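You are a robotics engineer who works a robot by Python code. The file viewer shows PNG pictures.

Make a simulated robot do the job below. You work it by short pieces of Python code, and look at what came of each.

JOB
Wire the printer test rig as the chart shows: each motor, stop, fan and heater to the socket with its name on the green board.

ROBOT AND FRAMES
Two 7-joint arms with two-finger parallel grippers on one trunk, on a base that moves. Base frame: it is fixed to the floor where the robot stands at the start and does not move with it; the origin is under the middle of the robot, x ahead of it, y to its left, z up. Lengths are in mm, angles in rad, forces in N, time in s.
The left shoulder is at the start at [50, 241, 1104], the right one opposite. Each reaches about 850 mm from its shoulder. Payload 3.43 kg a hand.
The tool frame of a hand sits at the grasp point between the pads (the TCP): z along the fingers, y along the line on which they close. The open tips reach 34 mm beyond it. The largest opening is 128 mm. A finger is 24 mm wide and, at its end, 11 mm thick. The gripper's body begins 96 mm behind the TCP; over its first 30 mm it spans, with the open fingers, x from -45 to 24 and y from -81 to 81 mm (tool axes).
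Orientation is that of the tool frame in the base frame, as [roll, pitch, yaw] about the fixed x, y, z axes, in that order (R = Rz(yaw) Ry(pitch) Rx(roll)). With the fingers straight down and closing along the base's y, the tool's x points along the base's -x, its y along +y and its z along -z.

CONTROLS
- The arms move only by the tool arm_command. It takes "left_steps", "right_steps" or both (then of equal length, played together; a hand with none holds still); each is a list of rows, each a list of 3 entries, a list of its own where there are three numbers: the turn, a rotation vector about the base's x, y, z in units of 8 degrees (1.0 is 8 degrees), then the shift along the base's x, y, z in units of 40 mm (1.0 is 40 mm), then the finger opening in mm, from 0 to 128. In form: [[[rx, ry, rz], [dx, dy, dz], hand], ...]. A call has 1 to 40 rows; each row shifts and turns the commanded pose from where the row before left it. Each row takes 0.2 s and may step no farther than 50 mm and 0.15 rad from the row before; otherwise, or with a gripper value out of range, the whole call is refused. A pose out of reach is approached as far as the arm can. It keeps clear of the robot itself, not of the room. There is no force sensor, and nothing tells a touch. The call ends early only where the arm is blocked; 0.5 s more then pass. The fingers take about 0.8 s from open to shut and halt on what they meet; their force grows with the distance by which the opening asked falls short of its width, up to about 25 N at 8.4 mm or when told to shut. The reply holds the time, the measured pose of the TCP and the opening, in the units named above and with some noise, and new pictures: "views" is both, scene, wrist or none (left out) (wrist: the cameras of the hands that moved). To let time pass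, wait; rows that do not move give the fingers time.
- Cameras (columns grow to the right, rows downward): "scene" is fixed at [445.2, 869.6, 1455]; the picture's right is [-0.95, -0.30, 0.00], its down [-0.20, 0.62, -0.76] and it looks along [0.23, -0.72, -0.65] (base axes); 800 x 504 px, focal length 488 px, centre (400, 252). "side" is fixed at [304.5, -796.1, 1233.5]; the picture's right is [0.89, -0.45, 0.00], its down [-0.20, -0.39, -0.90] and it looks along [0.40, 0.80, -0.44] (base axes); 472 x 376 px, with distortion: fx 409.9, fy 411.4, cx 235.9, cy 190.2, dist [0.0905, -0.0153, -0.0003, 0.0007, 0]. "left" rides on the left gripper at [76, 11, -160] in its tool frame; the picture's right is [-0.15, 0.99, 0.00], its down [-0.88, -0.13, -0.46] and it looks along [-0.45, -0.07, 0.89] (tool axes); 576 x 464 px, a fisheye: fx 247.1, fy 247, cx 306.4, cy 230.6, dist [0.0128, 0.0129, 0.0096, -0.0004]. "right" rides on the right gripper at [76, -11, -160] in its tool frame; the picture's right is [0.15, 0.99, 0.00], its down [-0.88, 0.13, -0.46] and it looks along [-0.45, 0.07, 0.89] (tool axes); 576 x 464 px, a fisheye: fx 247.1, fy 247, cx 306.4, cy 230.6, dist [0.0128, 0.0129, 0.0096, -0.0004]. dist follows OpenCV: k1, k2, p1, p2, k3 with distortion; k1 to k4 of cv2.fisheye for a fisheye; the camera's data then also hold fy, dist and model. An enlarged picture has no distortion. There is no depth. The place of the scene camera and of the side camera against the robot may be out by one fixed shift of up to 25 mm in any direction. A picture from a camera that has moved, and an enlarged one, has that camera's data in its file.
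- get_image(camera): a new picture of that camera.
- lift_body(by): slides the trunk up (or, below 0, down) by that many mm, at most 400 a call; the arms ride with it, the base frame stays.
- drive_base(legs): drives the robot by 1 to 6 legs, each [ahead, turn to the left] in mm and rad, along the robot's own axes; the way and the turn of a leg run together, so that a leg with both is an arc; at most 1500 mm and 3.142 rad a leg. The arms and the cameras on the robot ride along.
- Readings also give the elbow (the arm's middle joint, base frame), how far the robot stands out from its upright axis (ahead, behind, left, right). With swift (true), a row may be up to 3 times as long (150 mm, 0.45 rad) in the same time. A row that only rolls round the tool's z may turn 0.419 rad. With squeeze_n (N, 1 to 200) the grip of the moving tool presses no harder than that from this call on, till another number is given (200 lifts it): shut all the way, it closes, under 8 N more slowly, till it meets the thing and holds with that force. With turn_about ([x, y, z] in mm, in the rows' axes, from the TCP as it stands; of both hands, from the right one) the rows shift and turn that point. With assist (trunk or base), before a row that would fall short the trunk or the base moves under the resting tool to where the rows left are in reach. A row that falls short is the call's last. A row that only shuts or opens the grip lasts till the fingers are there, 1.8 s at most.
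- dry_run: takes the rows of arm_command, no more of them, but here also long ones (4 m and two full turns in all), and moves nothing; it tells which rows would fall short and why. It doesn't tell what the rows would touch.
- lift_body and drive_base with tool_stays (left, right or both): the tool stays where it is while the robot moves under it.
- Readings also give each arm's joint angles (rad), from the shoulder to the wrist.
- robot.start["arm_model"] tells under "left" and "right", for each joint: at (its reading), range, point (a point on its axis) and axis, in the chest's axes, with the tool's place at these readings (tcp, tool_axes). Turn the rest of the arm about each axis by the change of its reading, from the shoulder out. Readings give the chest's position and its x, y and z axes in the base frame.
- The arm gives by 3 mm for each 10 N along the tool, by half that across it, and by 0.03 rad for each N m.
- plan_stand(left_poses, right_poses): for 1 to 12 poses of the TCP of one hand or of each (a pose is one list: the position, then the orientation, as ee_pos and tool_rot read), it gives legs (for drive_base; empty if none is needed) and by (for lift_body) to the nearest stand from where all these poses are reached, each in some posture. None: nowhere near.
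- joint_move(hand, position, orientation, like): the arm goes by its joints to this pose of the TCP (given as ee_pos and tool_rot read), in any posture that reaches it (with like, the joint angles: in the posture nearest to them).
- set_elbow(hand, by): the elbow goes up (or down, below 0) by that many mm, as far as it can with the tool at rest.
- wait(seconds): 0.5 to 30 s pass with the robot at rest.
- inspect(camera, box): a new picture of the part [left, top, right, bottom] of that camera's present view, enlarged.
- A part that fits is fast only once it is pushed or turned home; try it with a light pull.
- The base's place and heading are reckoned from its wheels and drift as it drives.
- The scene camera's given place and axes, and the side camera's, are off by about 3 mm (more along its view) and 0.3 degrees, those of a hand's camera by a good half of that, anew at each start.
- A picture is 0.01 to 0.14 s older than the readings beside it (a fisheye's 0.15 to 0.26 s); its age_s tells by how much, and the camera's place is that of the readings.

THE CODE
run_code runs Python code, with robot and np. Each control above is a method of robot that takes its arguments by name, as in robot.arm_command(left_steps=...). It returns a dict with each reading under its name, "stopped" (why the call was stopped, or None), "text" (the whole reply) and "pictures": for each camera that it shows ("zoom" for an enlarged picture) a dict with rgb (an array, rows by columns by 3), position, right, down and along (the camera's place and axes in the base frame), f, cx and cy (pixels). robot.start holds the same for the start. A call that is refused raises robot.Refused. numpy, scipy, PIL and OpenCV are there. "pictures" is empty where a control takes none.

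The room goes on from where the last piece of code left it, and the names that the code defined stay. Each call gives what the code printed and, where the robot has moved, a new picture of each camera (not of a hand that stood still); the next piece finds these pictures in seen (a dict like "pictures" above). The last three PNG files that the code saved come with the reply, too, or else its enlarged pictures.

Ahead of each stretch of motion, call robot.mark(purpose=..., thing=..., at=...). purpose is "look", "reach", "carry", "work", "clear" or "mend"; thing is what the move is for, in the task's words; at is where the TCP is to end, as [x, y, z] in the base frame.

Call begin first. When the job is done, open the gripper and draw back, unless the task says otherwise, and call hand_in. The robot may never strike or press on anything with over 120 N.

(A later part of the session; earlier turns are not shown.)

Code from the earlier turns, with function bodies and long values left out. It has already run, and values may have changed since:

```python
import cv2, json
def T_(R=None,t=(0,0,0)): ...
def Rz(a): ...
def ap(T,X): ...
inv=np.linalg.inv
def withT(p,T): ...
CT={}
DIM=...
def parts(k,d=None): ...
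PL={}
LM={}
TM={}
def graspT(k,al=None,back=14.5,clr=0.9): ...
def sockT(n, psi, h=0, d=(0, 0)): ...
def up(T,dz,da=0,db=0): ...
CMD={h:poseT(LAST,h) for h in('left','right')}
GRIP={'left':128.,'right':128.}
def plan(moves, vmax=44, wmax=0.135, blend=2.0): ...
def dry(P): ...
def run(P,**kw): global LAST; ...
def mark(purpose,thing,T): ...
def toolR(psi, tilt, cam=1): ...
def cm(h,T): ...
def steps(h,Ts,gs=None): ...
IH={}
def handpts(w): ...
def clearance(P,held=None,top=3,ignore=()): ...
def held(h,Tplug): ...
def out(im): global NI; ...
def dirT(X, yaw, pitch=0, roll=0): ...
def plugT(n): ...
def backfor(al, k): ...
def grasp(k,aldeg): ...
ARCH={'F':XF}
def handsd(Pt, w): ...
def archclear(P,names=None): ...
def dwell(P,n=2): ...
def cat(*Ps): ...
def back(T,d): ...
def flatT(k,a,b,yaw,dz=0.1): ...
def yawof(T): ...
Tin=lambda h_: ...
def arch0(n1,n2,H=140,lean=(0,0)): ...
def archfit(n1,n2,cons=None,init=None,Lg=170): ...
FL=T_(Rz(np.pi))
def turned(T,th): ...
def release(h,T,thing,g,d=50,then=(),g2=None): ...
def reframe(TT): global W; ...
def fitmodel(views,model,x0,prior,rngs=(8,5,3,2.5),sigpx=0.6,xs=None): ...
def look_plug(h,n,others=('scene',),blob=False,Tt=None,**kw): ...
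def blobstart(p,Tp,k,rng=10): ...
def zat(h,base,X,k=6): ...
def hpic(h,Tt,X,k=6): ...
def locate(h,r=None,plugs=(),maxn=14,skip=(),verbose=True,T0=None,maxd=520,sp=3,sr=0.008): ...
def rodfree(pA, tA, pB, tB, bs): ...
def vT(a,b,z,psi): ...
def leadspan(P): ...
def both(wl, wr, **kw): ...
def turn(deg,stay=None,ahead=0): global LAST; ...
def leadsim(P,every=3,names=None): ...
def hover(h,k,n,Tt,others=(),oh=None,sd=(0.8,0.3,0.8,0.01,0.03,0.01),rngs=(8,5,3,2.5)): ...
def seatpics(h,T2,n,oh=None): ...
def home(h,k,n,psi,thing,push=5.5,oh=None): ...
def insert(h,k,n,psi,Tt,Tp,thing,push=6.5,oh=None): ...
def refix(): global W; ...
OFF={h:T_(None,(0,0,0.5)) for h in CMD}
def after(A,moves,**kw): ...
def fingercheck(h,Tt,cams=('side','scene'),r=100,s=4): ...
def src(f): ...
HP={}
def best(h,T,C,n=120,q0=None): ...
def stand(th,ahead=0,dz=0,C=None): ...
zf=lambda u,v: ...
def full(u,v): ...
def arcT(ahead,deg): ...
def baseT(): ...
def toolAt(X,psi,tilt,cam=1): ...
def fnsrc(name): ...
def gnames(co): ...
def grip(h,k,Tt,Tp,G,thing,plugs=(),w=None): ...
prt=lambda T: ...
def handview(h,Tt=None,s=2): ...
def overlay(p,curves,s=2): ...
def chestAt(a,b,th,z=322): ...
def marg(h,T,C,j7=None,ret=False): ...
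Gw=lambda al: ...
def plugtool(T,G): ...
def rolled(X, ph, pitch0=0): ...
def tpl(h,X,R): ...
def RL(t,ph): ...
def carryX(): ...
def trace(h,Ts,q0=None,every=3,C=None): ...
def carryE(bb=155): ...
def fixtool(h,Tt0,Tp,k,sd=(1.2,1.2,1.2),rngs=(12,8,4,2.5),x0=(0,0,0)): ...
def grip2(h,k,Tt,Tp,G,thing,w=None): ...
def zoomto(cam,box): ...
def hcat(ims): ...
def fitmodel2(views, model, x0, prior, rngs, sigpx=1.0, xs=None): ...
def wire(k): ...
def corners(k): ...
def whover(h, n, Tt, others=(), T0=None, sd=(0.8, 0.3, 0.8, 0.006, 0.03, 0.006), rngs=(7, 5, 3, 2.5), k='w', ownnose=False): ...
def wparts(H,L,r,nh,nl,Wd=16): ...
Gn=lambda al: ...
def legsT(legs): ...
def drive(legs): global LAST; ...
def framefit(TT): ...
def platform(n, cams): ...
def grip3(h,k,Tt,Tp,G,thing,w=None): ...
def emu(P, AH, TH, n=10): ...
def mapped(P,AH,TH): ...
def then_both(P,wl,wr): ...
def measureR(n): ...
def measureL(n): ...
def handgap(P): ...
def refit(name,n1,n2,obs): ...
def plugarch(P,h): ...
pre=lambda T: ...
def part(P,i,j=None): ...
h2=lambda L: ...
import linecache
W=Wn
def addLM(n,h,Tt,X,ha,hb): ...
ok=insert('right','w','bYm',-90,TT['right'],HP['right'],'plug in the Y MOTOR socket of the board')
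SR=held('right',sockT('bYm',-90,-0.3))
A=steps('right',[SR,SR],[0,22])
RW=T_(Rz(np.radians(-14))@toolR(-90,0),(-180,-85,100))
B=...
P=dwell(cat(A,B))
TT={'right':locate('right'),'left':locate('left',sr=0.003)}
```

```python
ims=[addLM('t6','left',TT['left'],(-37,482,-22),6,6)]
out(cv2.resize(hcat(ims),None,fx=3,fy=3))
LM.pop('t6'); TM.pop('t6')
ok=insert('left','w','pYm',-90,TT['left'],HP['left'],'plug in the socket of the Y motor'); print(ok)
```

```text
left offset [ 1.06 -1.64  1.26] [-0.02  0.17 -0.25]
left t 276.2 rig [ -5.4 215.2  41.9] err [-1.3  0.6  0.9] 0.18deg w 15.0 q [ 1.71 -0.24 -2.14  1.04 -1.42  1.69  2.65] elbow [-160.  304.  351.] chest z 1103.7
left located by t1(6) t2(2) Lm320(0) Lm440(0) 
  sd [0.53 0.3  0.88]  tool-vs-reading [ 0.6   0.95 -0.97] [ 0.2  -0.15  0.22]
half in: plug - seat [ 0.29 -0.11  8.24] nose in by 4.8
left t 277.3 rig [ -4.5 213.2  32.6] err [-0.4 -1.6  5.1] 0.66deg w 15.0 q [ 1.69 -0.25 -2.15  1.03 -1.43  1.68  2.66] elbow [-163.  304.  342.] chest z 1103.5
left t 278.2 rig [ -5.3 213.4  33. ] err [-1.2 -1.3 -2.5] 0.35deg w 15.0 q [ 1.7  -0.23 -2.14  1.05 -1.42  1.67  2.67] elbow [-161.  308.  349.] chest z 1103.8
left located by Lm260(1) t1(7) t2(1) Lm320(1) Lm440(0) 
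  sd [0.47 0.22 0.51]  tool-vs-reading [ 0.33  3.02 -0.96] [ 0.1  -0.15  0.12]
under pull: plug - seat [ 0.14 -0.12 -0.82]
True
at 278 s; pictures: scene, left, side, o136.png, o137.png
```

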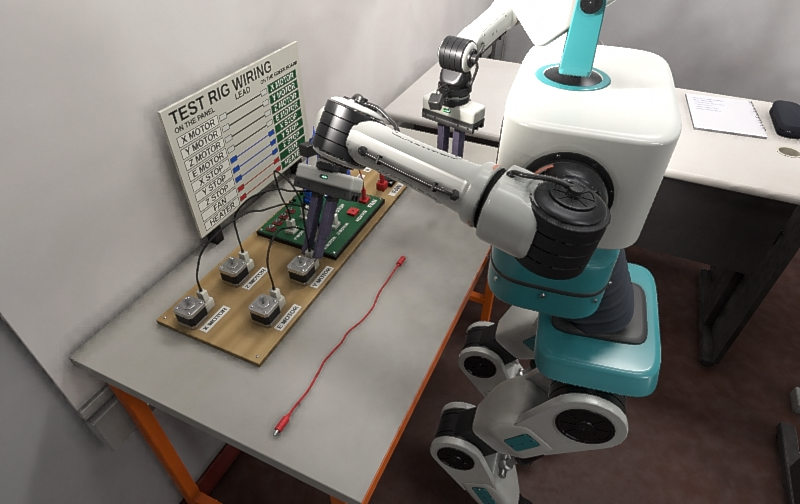

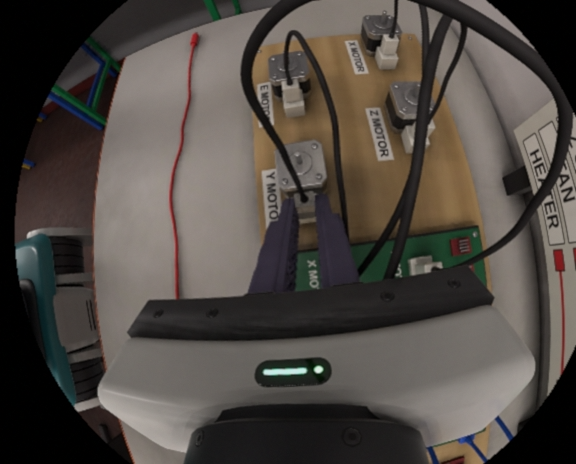

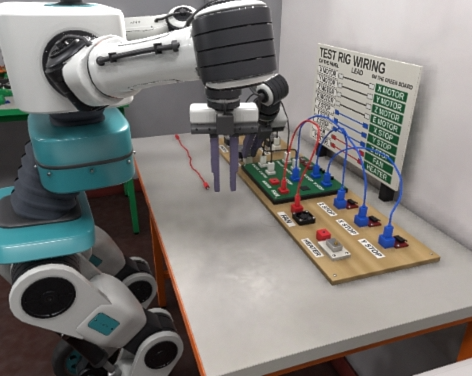

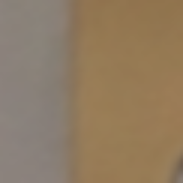

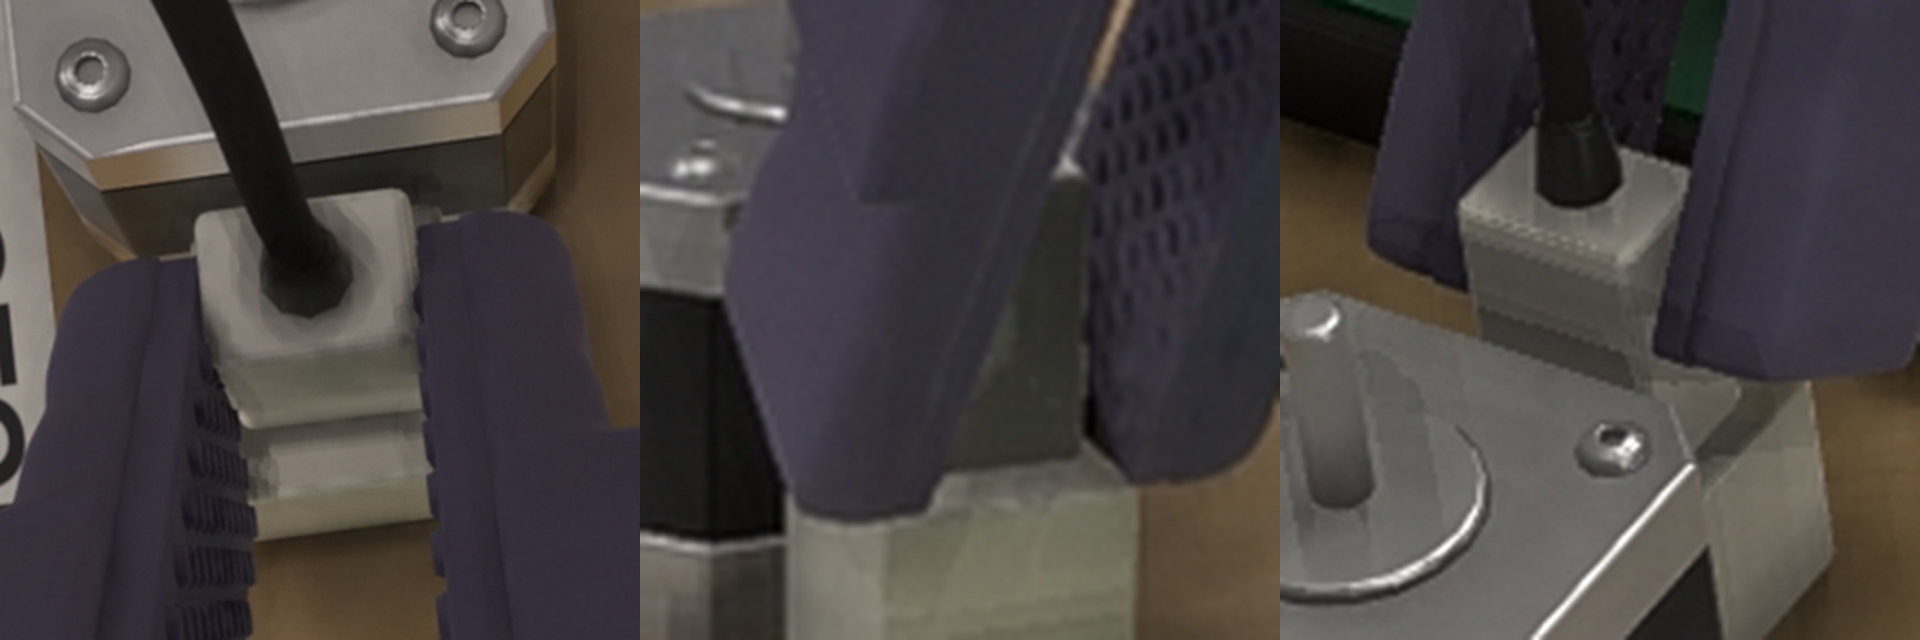

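```python
for n in('t1','t3'): LM.pop(n); TM.pop(n)
out(zoomto('scene',[215,130,405,280])); out(zoomto('side',[205,70,325,190]))
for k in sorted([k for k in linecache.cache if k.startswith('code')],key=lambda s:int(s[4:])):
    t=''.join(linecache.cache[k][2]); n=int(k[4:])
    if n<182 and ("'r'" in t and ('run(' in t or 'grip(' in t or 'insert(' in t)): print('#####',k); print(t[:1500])
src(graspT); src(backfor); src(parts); print(DIM, PL['R1L'],PL['R1R'])
```

```text
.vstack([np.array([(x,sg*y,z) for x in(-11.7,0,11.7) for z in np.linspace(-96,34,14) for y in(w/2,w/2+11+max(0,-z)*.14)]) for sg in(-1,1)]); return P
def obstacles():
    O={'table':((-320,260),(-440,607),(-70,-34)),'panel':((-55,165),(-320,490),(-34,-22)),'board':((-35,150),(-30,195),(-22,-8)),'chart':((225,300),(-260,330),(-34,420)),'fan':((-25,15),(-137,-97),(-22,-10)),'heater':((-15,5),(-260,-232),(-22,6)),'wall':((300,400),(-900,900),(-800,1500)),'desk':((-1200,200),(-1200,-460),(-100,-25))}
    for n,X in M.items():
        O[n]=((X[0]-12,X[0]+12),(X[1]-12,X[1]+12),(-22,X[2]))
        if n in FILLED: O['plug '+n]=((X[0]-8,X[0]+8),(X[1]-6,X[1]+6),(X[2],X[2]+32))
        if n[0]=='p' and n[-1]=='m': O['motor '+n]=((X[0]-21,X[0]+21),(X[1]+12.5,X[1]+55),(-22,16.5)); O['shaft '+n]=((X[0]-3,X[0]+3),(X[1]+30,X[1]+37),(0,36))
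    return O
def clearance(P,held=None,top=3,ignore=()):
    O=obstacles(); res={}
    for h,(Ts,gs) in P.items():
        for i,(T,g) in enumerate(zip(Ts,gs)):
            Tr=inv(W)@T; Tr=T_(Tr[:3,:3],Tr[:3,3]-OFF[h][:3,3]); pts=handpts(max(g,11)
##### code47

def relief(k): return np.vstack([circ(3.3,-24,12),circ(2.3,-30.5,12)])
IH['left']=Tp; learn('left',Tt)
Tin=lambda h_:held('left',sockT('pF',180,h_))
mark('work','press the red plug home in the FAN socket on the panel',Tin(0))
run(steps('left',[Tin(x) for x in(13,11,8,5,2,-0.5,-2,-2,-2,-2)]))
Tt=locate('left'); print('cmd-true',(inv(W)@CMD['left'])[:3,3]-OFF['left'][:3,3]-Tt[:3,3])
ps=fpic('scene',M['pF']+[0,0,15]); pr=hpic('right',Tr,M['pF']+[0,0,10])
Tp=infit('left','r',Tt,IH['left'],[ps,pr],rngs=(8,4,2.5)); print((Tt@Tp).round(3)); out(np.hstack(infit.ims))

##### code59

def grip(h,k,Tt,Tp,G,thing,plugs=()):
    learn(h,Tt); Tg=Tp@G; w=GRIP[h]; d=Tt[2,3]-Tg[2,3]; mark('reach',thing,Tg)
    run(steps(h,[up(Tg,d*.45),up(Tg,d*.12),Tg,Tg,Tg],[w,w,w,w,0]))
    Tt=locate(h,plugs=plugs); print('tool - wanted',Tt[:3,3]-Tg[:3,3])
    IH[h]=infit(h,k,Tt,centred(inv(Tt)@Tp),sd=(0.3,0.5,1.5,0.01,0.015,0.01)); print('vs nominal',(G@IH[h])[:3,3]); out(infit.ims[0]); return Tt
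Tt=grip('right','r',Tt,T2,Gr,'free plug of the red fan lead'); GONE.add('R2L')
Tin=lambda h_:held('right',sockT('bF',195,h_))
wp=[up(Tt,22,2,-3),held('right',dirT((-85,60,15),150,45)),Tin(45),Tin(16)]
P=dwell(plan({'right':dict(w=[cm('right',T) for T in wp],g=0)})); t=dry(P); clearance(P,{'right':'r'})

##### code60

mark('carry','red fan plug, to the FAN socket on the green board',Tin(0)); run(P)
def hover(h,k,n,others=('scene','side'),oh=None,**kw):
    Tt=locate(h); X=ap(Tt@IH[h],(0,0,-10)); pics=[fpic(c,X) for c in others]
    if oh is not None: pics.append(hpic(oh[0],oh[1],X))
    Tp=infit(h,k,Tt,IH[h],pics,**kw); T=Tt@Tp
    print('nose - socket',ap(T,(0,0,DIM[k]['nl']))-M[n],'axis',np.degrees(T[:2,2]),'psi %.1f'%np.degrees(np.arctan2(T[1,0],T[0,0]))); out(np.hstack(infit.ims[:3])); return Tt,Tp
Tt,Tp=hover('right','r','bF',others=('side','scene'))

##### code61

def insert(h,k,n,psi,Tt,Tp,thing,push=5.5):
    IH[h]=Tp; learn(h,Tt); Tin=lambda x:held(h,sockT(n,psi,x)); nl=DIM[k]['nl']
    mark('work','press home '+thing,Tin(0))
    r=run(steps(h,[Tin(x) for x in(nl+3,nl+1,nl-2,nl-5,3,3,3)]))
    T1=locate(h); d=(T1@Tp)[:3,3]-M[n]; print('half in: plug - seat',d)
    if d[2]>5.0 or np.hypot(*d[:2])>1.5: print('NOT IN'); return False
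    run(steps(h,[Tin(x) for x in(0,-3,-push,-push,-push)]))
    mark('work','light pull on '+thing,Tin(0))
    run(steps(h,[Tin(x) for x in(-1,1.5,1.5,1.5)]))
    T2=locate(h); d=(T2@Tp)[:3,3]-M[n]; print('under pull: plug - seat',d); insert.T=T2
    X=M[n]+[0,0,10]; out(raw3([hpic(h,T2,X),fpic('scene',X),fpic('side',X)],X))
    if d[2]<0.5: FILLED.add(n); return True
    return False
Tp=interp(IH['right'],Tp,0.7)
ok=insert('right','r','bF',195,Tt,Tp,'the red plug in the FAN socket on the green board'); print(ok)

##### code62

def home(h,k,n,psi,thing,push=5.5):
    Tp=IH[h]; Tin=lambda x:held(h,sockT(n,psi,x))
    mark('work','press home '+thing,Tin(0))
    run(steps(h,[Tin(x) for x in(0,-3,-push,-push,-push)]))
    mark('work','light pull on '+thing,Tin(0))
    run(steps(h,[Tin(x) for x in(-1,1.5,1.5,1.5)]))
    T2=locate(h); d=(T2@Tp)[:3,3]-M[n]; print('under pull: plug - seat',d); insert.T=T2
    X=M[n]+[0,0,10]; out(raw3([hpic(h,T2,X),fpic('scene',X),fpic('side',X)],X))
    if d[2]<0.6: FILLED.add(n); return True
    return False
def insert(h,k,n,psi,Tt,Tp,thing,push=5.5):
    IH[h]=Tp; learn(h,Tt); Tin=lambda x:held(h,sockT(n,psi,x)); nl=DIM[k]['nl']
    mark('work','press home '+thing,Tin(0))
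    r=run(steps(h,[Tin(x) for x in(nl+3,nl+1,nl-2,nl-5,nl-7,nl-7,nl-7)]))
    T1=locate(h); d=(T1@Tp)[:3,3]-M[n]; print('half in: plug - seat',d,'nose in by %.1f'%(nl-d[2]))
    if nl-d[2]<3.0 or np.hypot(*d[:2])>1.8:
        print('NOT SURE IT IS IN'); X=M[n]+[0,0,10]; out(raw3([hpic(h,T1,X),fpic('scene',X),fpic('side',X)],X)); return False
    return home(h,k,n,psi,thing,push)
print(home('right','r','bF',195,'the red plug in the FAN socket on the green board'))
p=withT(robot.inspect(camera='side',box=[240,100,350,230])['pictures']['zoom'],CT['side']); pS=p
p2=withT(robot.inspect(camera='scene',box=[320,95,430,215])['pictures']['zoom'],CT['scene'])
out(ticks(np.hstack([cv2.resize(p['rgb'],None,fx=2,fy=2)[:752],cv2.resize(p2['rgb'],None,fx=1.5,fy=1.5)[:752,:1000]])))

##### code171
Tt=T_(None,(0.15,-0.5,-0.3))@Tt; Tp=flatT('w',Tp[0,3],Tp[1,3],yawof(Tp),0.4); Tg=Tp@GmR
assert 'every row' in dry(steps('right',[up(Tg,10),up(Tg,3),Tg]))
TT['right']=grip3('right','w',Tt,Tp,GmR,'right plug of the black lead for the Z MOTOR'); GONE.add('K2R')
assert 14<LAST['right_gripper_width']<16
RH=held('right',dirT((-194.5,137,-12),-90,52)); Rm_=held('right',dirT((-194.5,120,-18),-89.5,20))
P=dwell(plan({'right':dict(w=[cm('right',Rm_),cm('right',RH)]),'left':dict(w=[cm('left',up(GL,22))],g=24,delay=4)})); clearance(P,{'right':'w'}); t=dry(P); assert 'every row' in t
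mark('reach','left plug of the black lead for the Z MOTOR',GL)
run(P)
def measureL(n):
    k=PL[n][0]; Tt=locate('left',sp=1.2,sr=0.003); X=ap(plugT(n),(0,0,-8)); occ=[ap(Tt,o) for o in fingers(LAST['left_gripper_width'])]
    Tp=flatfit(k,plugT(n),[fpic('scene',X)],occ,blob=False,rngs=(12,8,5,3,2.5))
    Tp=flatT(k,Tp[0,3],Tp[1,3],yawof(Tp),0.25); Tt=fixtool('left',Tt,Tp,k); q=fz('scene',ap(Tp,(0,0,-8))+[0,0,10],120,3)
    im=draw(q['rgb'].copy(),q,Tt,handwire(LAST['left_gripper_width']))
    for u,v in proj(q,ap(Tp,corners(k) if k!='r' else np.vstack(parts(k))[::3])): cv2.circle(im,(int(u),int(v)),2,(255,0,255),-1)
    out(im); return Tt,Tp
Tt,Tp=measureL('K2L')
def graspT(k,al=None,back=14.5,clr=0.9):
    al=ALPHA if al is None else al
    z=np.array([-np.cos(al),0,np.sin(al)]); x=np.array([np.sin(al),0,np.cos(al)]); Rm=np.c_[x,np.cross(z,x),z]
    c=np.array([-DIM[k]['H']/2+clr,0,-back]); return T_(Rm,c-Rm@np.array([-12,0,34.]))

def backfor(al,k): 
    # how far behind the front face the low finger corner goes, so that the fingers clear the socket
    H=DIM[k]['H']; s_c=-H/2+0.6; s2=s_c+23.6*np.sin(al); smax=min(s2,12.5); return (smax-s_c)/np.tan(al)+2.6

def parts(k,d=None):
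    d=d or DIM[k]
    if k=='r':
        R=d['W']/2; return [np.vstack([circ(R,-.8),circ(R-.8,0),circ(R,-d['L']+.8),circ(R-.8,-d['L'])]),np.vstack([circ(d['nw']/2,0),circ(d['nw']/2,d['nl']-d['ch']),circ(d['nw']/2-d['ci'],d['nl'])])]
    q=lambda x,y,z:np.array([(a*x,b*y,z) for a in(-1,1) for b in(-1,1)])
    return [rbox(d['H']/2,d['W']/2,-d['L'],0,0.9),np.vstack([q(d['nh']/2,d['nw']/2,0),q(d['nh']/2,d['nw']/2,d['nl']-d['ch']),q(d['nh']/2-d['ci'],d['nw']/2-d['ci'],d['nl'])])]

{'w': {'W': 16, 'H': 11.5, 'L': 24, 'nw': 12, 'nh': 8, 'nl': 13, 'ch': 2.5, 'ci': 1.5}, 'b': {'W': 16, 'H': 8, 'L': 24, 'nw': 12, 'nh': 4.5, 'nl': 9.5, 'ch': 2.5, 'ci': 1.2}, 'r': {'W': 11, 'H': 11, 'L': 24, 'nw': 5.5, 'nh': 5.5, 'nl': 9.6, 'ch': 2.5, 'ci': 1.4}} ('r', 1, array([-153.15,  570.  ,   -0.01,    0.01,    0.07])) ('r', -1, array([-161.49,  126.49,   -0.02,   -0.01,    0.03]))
at 278 s; pictures: o138.png, o139.png
```

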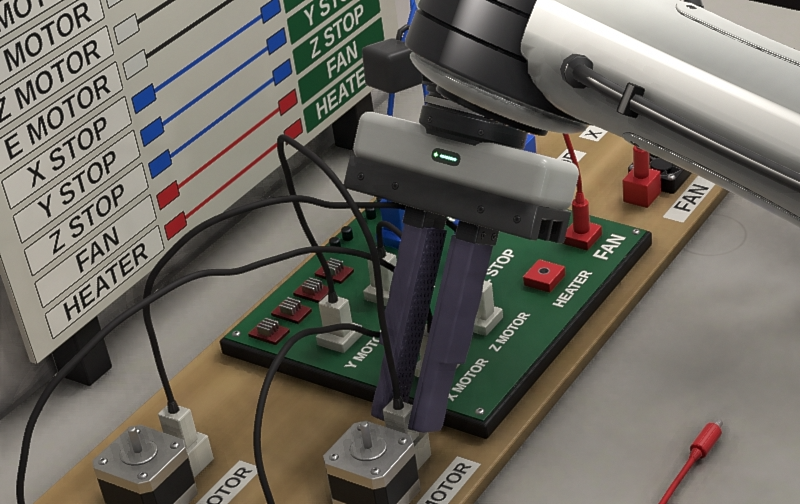

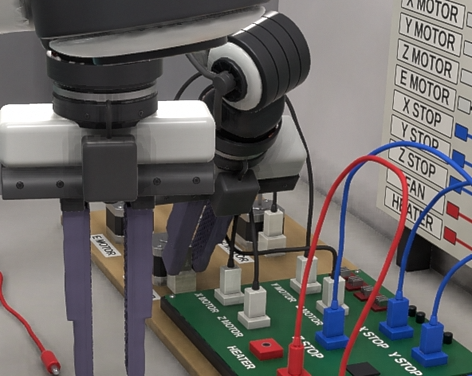

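```python
Gr55=grasp('r',55)@FL
GRr=flatT('r',-161.5,126.5,yawof(plugT('R1R')),0.3)@Gr55; GLr=flatT('r',-153.15,570,yawof(plugT('R1L')),0.3)@Gr55
print(yawof(plugT('R1R')),yawof(plugT('R1L')))
def rehearse(AH1,TH1,AH2,TH2,psiL=180,psiR=-90,verbose=True):
    global W
    W0=W; c0,g0,i0,o0=dict(CMD),dict(GRIP),dict(IH),dict(OFF); Bn=baseT(); Ps=[]
    def add(P,held=None):
        Ps.append(P)
        if verbose:
            archclear(P); clearance(P,held); 
            if len(P)==2: print('gap',min(min(handsd(ap(inv(B_)@A_,X),16)[q].min() for X in handpts(16).values() for q in('body','cam','wrist','fing')) for A_,B_ in zip(P['left'][0],P['right'][0])))
        for h in P: CMD[h]=P[h][0][-1]; GRIP[h]=P[h][1][-1]
    try:
        SL=held('left',sockT('pYm',-90,-0.3)); A=steps('left',[SL,SL],[0,22])
        B=after(A,{'left':dict(w=[cm('left',up(back(SL,32),0,-2,0)),up(back(SL,50),12,-55,5),T_(RL(22,-140),(-120,250,115)),T_(RL(10,-85),(-90,345,125))],g=[22,22,20,20])})
        P0=cat(A,B); add(P0); rehearse.P0=P0
        B1=Bn@arcT(AH1,TH1); W=W0@Bn@inv(B1); print('B1',B1[:2,3],[np.round((inv(W)@CMD[h])[:3,3]) for h in CMD])
        for h in CMD: OFF[h]=T_(None,(0,0,0.5)); IH[h]=inv(Gr55)
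        add(plan({'right':dict(w=[up(GRr,22)],g=20),'left':dict(w=[T_(RL(6,0),(-160,560,75))],g=20)}))
        add(plan({'right':dict(w=[GRr])}))
        add(plan({'right':dict(w=[held('right',dirT((-161.5,134.5,-18),-90,20)),held('right',dirT((-161.5,151.5,-12),-90,52))]),'left':dict(w=[up(GLr,22)],delay=4)}))
        add(plan({'left':dict(w=[GLr])}))
        wl=[tpl('left',(-160,545,5),RL(40,-8)),tpl('left',(-178,490,45),toolR(-112,22,-1)@Rz(np.radians(-62))),held('left',vT(-190,440,65,psiL+TH2*-1))]
        wr=[held('right',dirT((-160,152,10),-90,62)),held('right',dirT((-135,168,45),-80,76)),held('right',vT(-95,190,70,psiR+25))]
        P=both(wl,wr); leadspan(P); add(P,{'left':'r','right':'r'})
        B2=B1@arcT(AH2,TH2); 
        S={h:([W@B1@arcT(AH2*s,TH2*s)@inv(B1)@inv(W)@CMD[h] for s in np.arange(1,11)/10],[11]*10) for h in CMD}; print('sweep'); archclear(S); clearance(S,{'left':'r','right':'r'})
        W=W0@Bn@inv(B2); print('B2',B2[:2,3],[np.round((inv(W)@CMD[h]@IH[h])[:3,3]) for h in CMD])
        P=both([held('left',vT(-25,56,35,psiL)),held('left',sockT('bH',psiL,15)),held('left',sockT('bH',psiL,-6))],[held('right',vT(-25,-203,35,psiR)),held('right',sockT('pH',psiR,15)),held('right',sockT('pH',psiR,-6))]); leadspan(P); add(P,{'left':'r','right':'r'})
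    finally:
        W=W0; CMD.update(c0); GRIP.update(g0); IH.update(i0); OFF.update(o0)
    PP=cat(*Ps); print([len(next(iter(P.values()))[0]) for P in Ps]); dry(PP); trace('left',PP['left'][0],every=6); trace('right',PP['right'][0],every=6)
rehearse(-55,28,55,-48)
```

```text
-91.10143326695625 89.50170460721894
near arches {('l', 'E', 'body'): (15, 0), ('l', 'X', 'fing'): (-5, 1), ('l', 'Z', 'fing'): (6, 2), ('l', 'Z', 'body'): (-17, 1)}
clearance {'l body': (64.9, 'plug bZm', 1), 'l cam': (150.6, 'plug bXm', 1), 'l wrist': (115.7, 'plug bZm', 1), 'l fing': (-2.6, 'plug pYm', 0)}
  between hands 38
B1 [-538.02   99.78] [array([-294.,  486.,  125.]), array([-172.,   64.,  100.])]
near arches {}
clearance {'r body': (68.6, 'motor pYm', 9), 'r cam': (53.0, 'table', 16), 'r wrist': (109.9, 'table', 9), 'r fing': (22.6, 'table', 9), 'l body': (195.2, 'panel', 16), 'l cam': (213.7, 'shaft pEm', 15), 'l wrist': (260.7, 'shaft pEm', 16), 'l fing': (73.5, 'table', 16)}
  between hands 67
gap 38.65910376253237
near arches {}
clearance {'r body': (59.9, 'motor pYm', 2), 'r cam': (31.0, 'table', 2), 'r wrist': (87.9, 'table', 2), 'r fing': (0.6, 'table', 2)}
  between hands 89
near arches {}
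clearance {'r body': (61.4, 'motor pYm', 0), 'r cam': (38.2, 'table', 0), 'r wrist': (94.8, 'table', 0), 'r fing': (1.8, 'table', 0), 'l body': (69.8, 'motor pEm', 12), 'l cam': (53.0, 'table', 12), 'l wrist': (109.9, 'table', 12), 'l fing': (22.6, 'table', 12)}
  between hands 56
gap 34.53639346228362
near arches {}
clearance {'l body': (58.4, 'panel', 2), 'l cam': (31.0, 'table', 2), 'l wrist': (87.9, 'table', 2), 'l fing': (0.6, 'table', 2)}
  between hands 64
span [369. 363. 354. 344. 333. 323. 313. 304. 297. 292. 288. 285. 283. 280. 278. 276. 274. 273. 271. 270. 269. 268. 268. 267.]
near arches {}
clearance {'l body': (63.3, 'motor pEm', 0), 'l cam': (39.3, 'table', 0), 'l wrist': (96.3, 'table', 0), 'l fing': (4.0, 'table', 0), 'l plug': (3.0, 'table', 0), 'r body': (133.4, 'plug pYm', 0), 'r cam': (182.4, 'shaft pYm', 0), 'r wrist': (190.2, 'plug bF', 23), 'r fing': (32.5, 'table', 0), 'r plug': (15.2, 'table', 0)}
  between hands 75
gap 48.95518263020958
sweep
near arches {('l', 'X', 'fing'): (28, 7), ('l', 'Z', 'fing'): (16, 8), ('r', 'F', 'body'): (14, 2)}
clearance {'l body': (161.6, 'plug bF', 9), 'l cam': (228.7, 'plug bF', 9), 'l wrist': (238.2, 'plug bF', 9), 'l fing': (42.5, 'plug bZm', 8), 'l plug': (25.4, 'plug bZm', 8), 'r body': (138.6, 'plug bF', 2), 'r cam': (225.1, 'plug bF', 3), 'r wrist': (186.6, 'plug bF', 0), 'r fing': (60.8, 'plug bF', 4), 'r plug': (68.2, 'plug bF', 4)}
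  between hands 176
B2 [-485.41  108.95] [array([ 0., 78., 65.]), array([-122., -160.,   71.])]
span [265. 259. 255. 256. 259. 260. 260.]
near arches {('l', 'Z', 'fing'): (23, 0), ('l', 'F', 'fing'): (29, 5)}
clearance {'l body': (104.0, 'plug bF', 6), 'l cam': (158.4, 'plug bF', 6), 'l wrist': (175.5, 'table', 6), 'l fing': (1.9, 'bH', 6), 'l plug': (-8.9, 'bH', 6), 'r body': (78.1, 'plug pYs', 6), 'r cam': (162.5, 'plug pYs', 6), 'r wrist': (159.4, 'plug pYs', 6), 'r fing': (1.9, 'pH', 6), 'r plug': (-7.8, 'pH', 5)}
  between hands 177
gap 174.90324210122594
[19, 17, 3, 13, 3, 24, 7]
rows 86 | every row is in reach
0 [ 1.7  -0.24 -2.15  1.04 -1.43  1.68  2.66] 0.0
6 [ 1.89 -0.06 -1.99  1.53 -1.34  1.69  2.7 ] 0.0
12 [ 1.93  0.37 -1.88  1.92 -1.39  1.6   1.93] 0.0
18 [ 1.91  0.66 -1.85  1.93 -1.42  1.57  1.04] 0.0
24 [ 1.84  0.6  -1.84  1.76 -1.49  1.53  0.28] 0.0
30 [ 1.75  0.51 -1.83  1.49 -1.52  1.47 -0.68] 0.0
36 [ 1.69  0.43 -1.81  1.26 -1.51  1.45 -1.34] 0.0
42 [ 1.69  0.43 -1.81  1.26 -1.51  1.45 -1.34] 0.0
48 [ 1.69  0.13 -2.1   1.4  -1.93  1.55 -0.83] 0.0
54 [ 1.57 -0.05 -2.24  1.28 -2.06  1.63 -0.69] 0.0
60 [ 1.72  0.24 -1.94  1.58 -1.85  1.57 -0.4 ] 0.0
66 [ 1.71  0.44 -1.78  1.85 -1.87  1.5   0.33] 0.0
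72 [ 1.65  0.47 -1.71  2.02 -2.04  1.56  1.21] 0.0
78 [ 1.57  0.41 -1.66  2.11 -2.19  1.72  1.92] 0.0
84 [ 1.47  0.32 -1.77  2.   -2.32  1.65  1.98] 0.0
85 [ 1.45  0.32 -1.78  1.99 -2.34  1.63  1.98] 0.0
0 [ 2.1   1.12 -2.07  2.48 -1.44  1.39  0.06] 0.0
6 [ 2.1   1.12 -2.07  2.48 -1.44  1.39  0.06] 0.0
12 [ 2.1   1.12 -2.07  2.48 -1.44  1.39  0.06] 0.0
18 [ 2.1   1.12 -2.07  2.48 -1.44  1.39  0.06] 0.0
24 [ 1.85  0.34 -2.14  1.88 -1.21  1.61  0.3 ] 0.0
30 [ 1.63  0.   -2.24  1.34 -1.09  1.88  0.23] 0.0
36 [ 1.62 -0.   -2.24  1.32 -1.1   1.87  0.22] 0.0
42 [ 1.78  0.25 -2.16  1.73 -1.22  1.55  0.33] 0.0
48 [ 1.91  0.67 -2.14  2.18 -1.52  1.18  0.43] 0.0
54 [ 1.91  0.67 -2.14  2.18 -1.52  1.18  0.43] 0.0
60 [ 1.99  1.   -2.13  2.32 -1.58  1.04  0.21] 0.0
66 [ 1.99  1.17 -2.09  2.25 -1.44  0.95 -0.21] 0.0
72 [ 1.94  1.21 -2.05  2.14 -1.26  0.92 -0.54] 0.0
78 [ 1.89  1.21 -2.01  2.02 -1.09  0.93 -0.82] 0.0
84 [ 1.56  0.68 -1.9   1.04 -0.77  1.29 -1.67] 0.0
85 [ 1.55  0.67 -1.9   1.02 -0.76  1.28 -1.68] 0.0
at 278 s; pictures: scene, side
```

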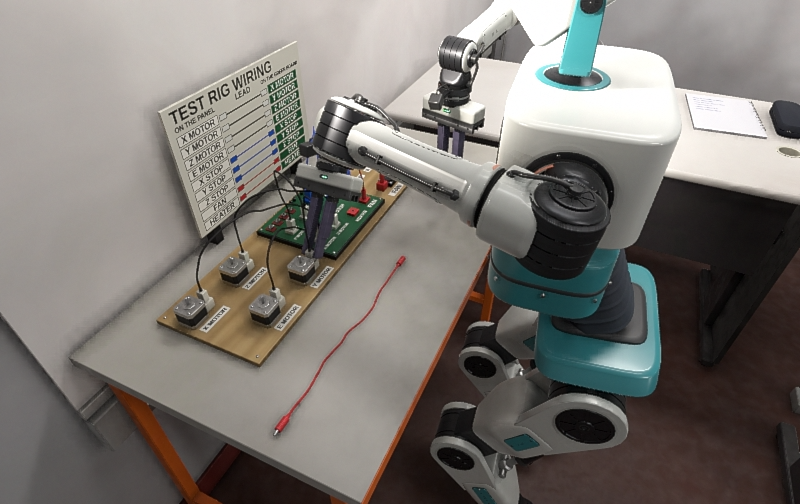

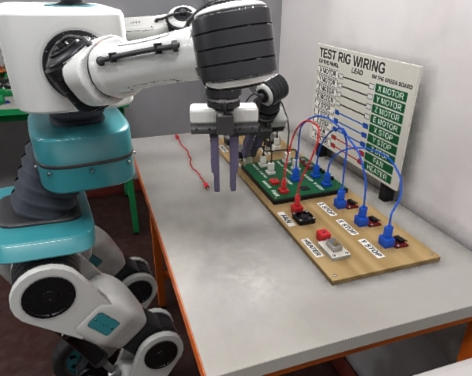

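```python
TT['left']=insert.T; pL=handview('left',TT['left']); pz=withT(robot.inspect(camera='scene',box=[215,130,405,280])['pictures']['zoom'],CT['scene'])
ARCH['Y']=archfit('bYm','pYm',init=arch0('bYm','pYm',H=160))
refit('Y','bYm','pYm',[(pL,[(298,182),(280,140),(258,108),(246,75),(255,40),(280,12),(450,10),(510,45),(555,90),(567,130),(555,185),(520,230),(480,255)],.6),(pz,[(396,380),(385,330),(378,270),(365,225),(335,180),(290,136),(281,150),(295,200),(320,260),(333,295)],.6)])
out(np.hstack([overlay(pL,[ARCH['Y']],1.5),overlay(pz,[ARCH['Y']],1.381)[:696]]))
SL=held('left',sockT('pYm',-90,-0.3)); A=steps('left',[SL,SL],[0,22])
B=after(A,{'left':dict(w=[cm('left',up(back(SL,32),0,-2,0)),T_(RL(24,-178),(-62,196,85)),T_(RL(14,-150),(-125,245,115)),T_(RL(8,-85),(-110,345,125))],g=[22,22,20,20])})
P0=cat(A,B); clearance(P0); dry(P0)
handgap({**P0,'right':([CMD['right']]*len(P0['left'][0]),None)})
for i in range(len(P0['left'][0])):
    print(i,np.round((inv(W)@P0['left'][0][i])[:3,3]),end=' '); archclear({h:([P0[h][0][i]],[22]) for h in P0})
AH,TH=-55,28; Bn=baseT()
S={h:([W@Bn@arcT(AH*s,TH*s)@inv(Bn)@inv(W)@(P0[h][0][-1] if h in P0 else CMD[h]) for s in np.arange(1,11)/10],[22]*10) for h in CMD}; archclear(S); clearance(S)
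```

```text
Y [[90, 170, 30], [92, 178, 78], [91, 189, 124], [75, 206, 166], [38, 228, 184], [-2, 247, 169], [-11, 249, 124], [-6, 243, 77], [-5, 240, 28]]
clearance {'l body': (64.9, 'plug bZm', 1), 'l cam': (150.6, 'plug bXm', 1), 'l wrist': (115.7, 'plug bZm', 1), 'l fing': (-2.6, 'plug pYm', 0)}
  between hands 71
rows 19 | every row is in reach
[(0, 93, 'wrist', 'cam'), (1, 93, 'wrist', 'cam'), (2, 90, 'wrist', 'cam'), (3, 79, 'wrist', 'cam'), (4, 65, 'wrist', 'cam'), (5, 82, 'wrist', 'cam'), (6, 94, 'wrist', 'cam'), (7, 114, 'wrist', 'cam'), (8, 135, 'wrist', 'cam'), (9, 153, 'wrist', 'cam'), (10, 165, 'wrist', 'cam'), (11, 174, 'body', 'cam'), (12, 181, 'body', 'cam'), (13, 190, 'body', 'cam'), (14, 201, 'body', 'cam'), (15, 212, 'body', 'cam'), (16, 225, 'body', 'cam'), (17, 236, 'body', 'cam'), (18, 239, 'body', 'cam')]
0 [ -4. 215.  34.] near arches {('l', 'E', 'body'): (15, 0), ('l', 'X', 'fing'): (-5, 0), ('l', 'Z', 'fing'): (14, 0), ('l', 'Z', 'body'): (-17, 0), ('l', 'Y', 'fing'): (12, 0), ('l', 'Y', 'body'): (26, 0)}
1 [ -4. 215.  34.] near arches {('l', 'E', 'body'): (15, 0), ('l', 'X', 'fing'): (-5, 0), ('l', 'Z', 'fing'): (14, 0), ('l', 'Z', 'body'): (-17, 0), ('l', 'Y', 'fing'): (12, 0), ('l', 'Y', 'body'): (26, 0)}
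2 [ -5. 209.  41.] near arches {('l', 'E', 'body'): (23, 0), ('l', 'X', 'fing'): (-4, 0), ('l', 'Z', 'fing'): (6, 0), ('l', 'Z', 'body'): (-8, 0), ('l', 'Y', 'fing'): (12, 0), ('l', 'Y', 'body'): (30, 0)}
3 [-19. 200.  60.] near arches {('l', 'X', 'fing'): (9, 0), ('l', 'Z', 'fing'): (16, 0), ('l', 'Z', 'body'): (12, 0), ('l', 'Y', 'fing'): (12, 0)}
4 [-47. 197.  78.] near arches {('l', 'Y', 'fing'): (23, 0)}
5 [-72. 204.  90.] near arches {}
6 [-88. 216.  98.] near arches {}
7 [-104.  229.  105.] near arches {}
8 [-118.  241.  112.] near arches {}
9 [-123.  253.  116.] near arches {}
10 [-122.  265.  117.] near arches {}
11 [-120.  276.  118.] near arches {}
12 [-119.  288.  119.] near arches {}
13 [-117.  299.  120.] near arches {}
14 [-115.  311.  122.] near arches {}
15 [-113.  322.  123.] near arches {}
16 [-112.  334.  124.] near arches {}
17 [-110.  342.  125.] near arches {}
18 [-110.  345.  125.] near arches {}
near arches {}
clearance {'l body': (198.1, 'shaft pYm', 0), 'l cam': (228.0, 'shaft pYm', 0), 'l wrist': (266.8, 'shaft pYm', 0), 'l fing': (116.8, 'motor pEm', 0), 'r body': (182.8, 'plug bF', 6), 'r cam': (241.8, 'plug bF', 0), 'r wrist': (262.0, 'plug bF', 5), 'r fing': (99.9, 'table', 0)}
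  between hands 239
at 278 s; pictures: scene, side, o140.png
```

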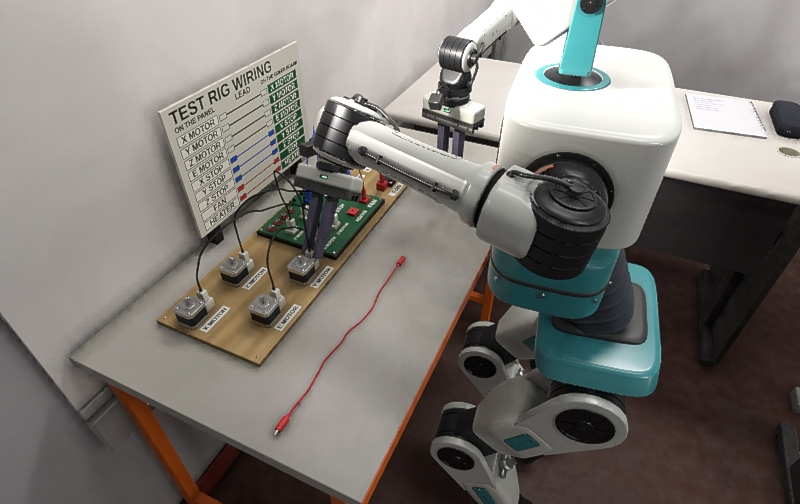

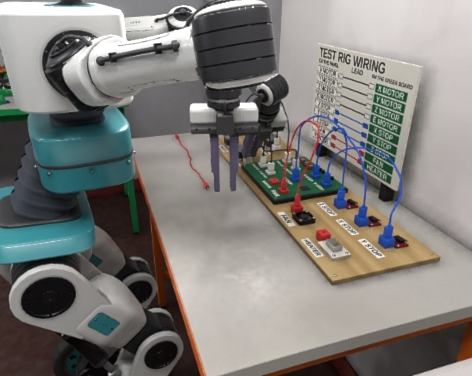

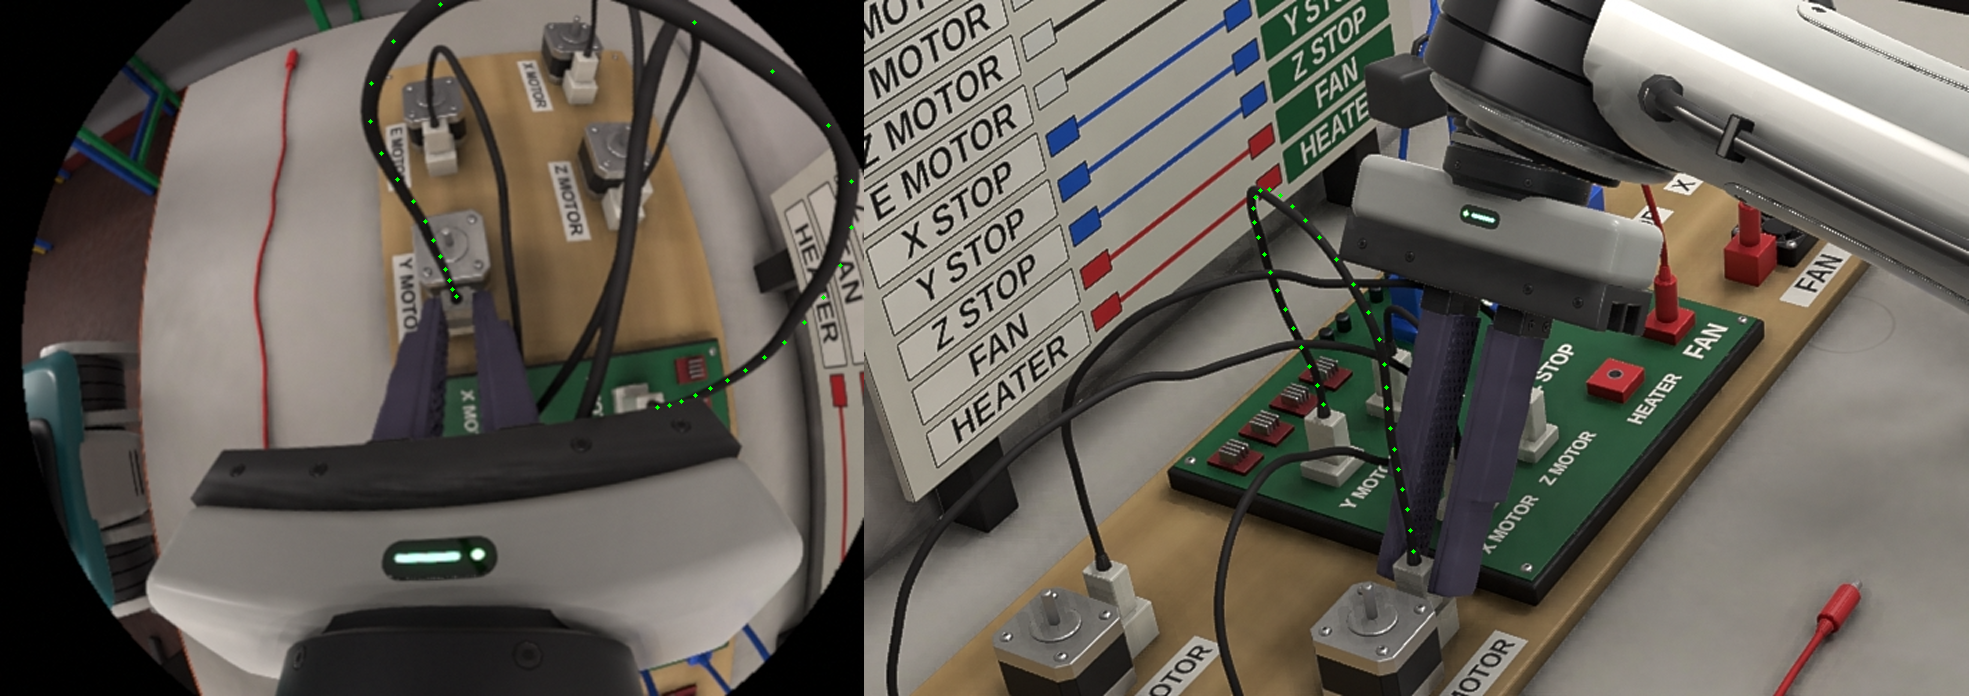

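```python
B=after(A,{'left':dict(w=[cm('left',up(back(SL,42),0,-2,0)),T_(RL(24,-178),(-62,194,87)),T_(RL(14,-150),(-125,245,115)),T_(RL(8,-85),(-100,345,125))],g=[22,22,20,20])})
P0=cat(A,B); archclear(P0); assert 'every row' in dry(P0)
mark('clear','plug in the socket of the Y motor',inv(W)@P0['left'][0][-1])
run(P0)
out(zoomto('scene',[165,130,405,330]))
```

```text
near arches {('l', 'E', 'body'): (15, 0), ('l', 'X', 'fing'): (-5, 1), ('l', 'Z', 'fing'): (5, 2), ('l', 'Z', 'body'): (-17, 1), ('l', 'Y', 'fing'): (7, 0), ('l', 'Y', 'body'): (26, 1)}
rows 19 | every row is in reach
left t 282.7 rig [-100.4  344.1  125.5] err [-0.5 -0.8  0.5] 0.40deg w 20.2 q [ 1.92  0.7  -1.85  1.97 -1.4   1.55  1.04] elbow [-245.  572.  398.] chest z 1103.8
at 283 s; pictures: scene, left, side, o141.png
```

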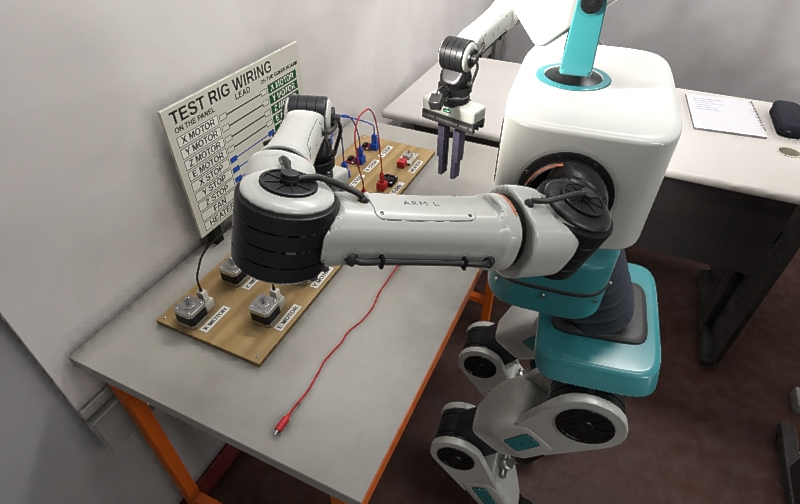

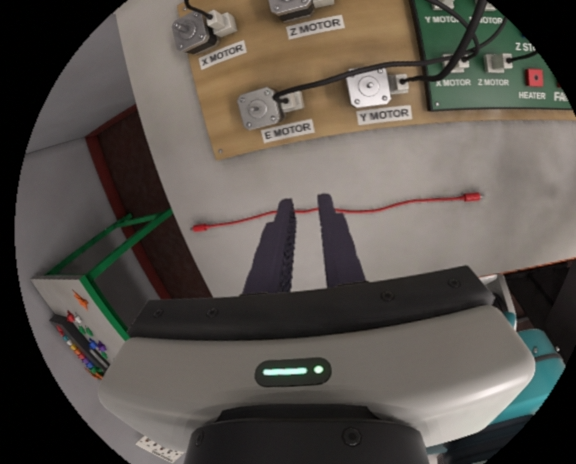

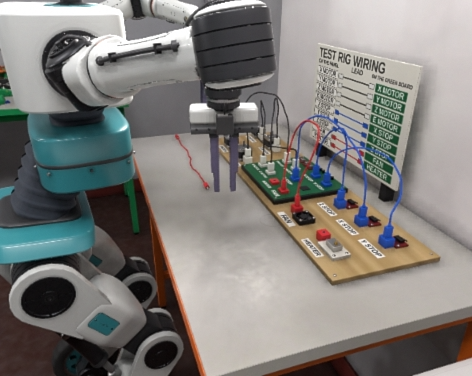

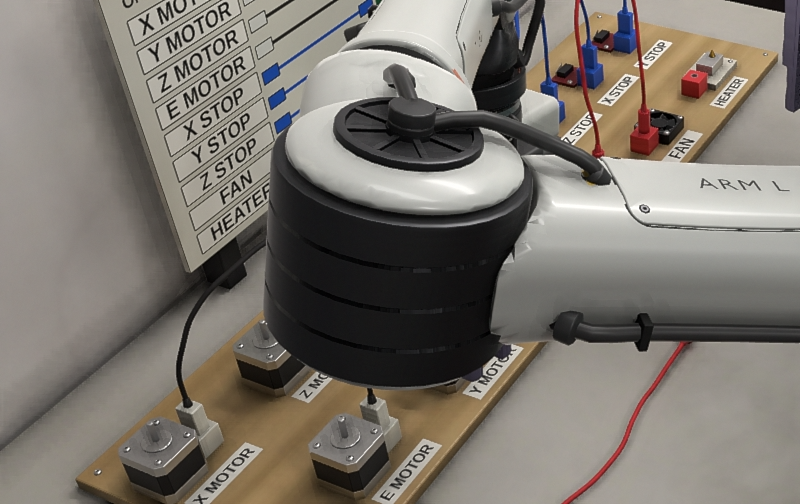

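```python
mark('reach','red lead for the HEATER',up(GRr,22))
r=drive([(-60,28)])
TT={h:locate(h,sp=8,sr=0.02) for h in CMD}; Wn=framefit(TT); out(np.zeros((8,8,3),np.uint8))
```

```text
left t 284.6 rig [-302.2  481.4  125.8] err [0. 0. 0.] 0.00deg w 20.2 q [ 1.92  0.7  -1.85  1.97 -1.4   1.55  1.04] elbow [-538.  616.  400.] chest z 1103.2
right t 284.6 rig [-173.5   66.    99.7] err [0. 0. 0.] 0.00deg w 21.7 q [ 2.1   1.12 -2.07  2.47 -1.44  1.39  0.06] elbow [-110. -223.  386.] chest z 1103.2
None base [-542.73   99.82] 33.450020461801174
left located by  
  sd [8. 8. 8.]  tool-vs-reading [0. 0. 0.] [0. 0. 0.]
right located by bH(0) LbZm(0) LbXm(0) LbH(0) Lm260(0) LbZs(0) LbEm(0) LbYm(0) LbYs(0) 
  sd [0.22 0.42 0.45]  tool-vs-reading [-1.14 -0.03  0.59] [0.03 0.02 0.45]
frame change [ 0.03 -0.46] -0.11324670174613008 res [-1.  -0.1  0.7  1.   0.1 -1.9]
at 285 s; pictures: scene, right, left, side, o142.png
```

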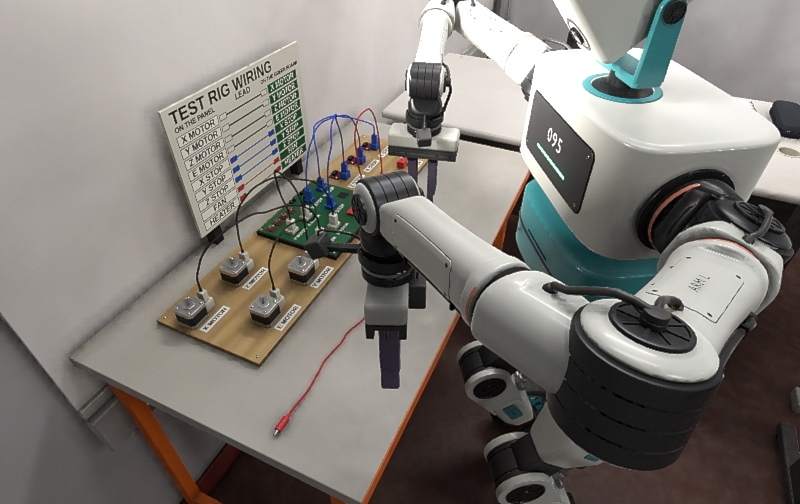

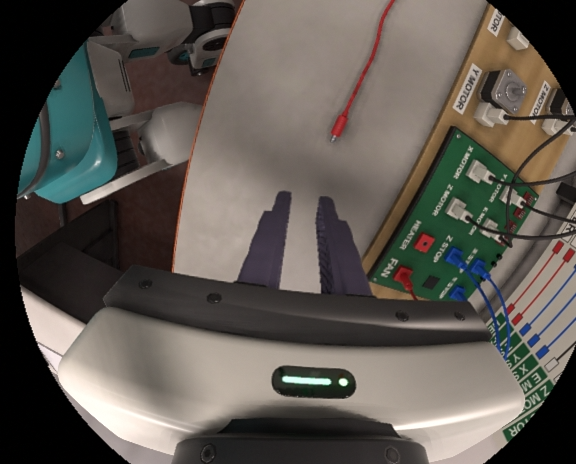

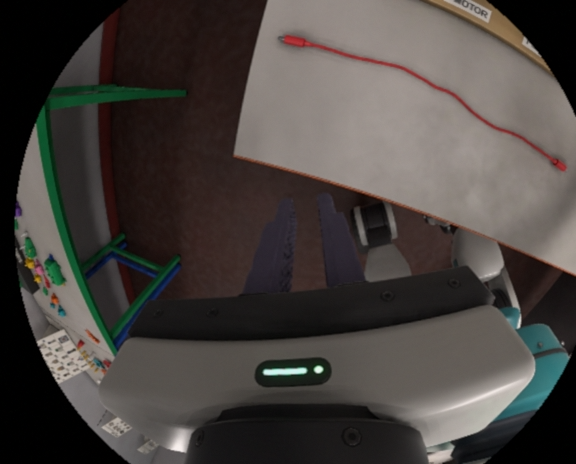

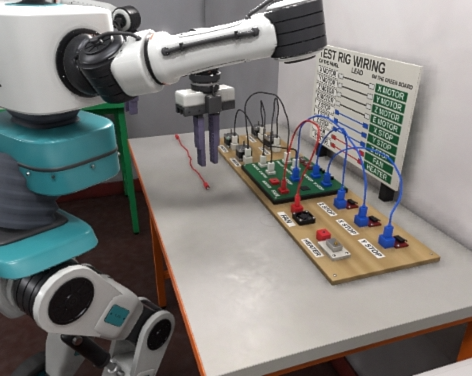

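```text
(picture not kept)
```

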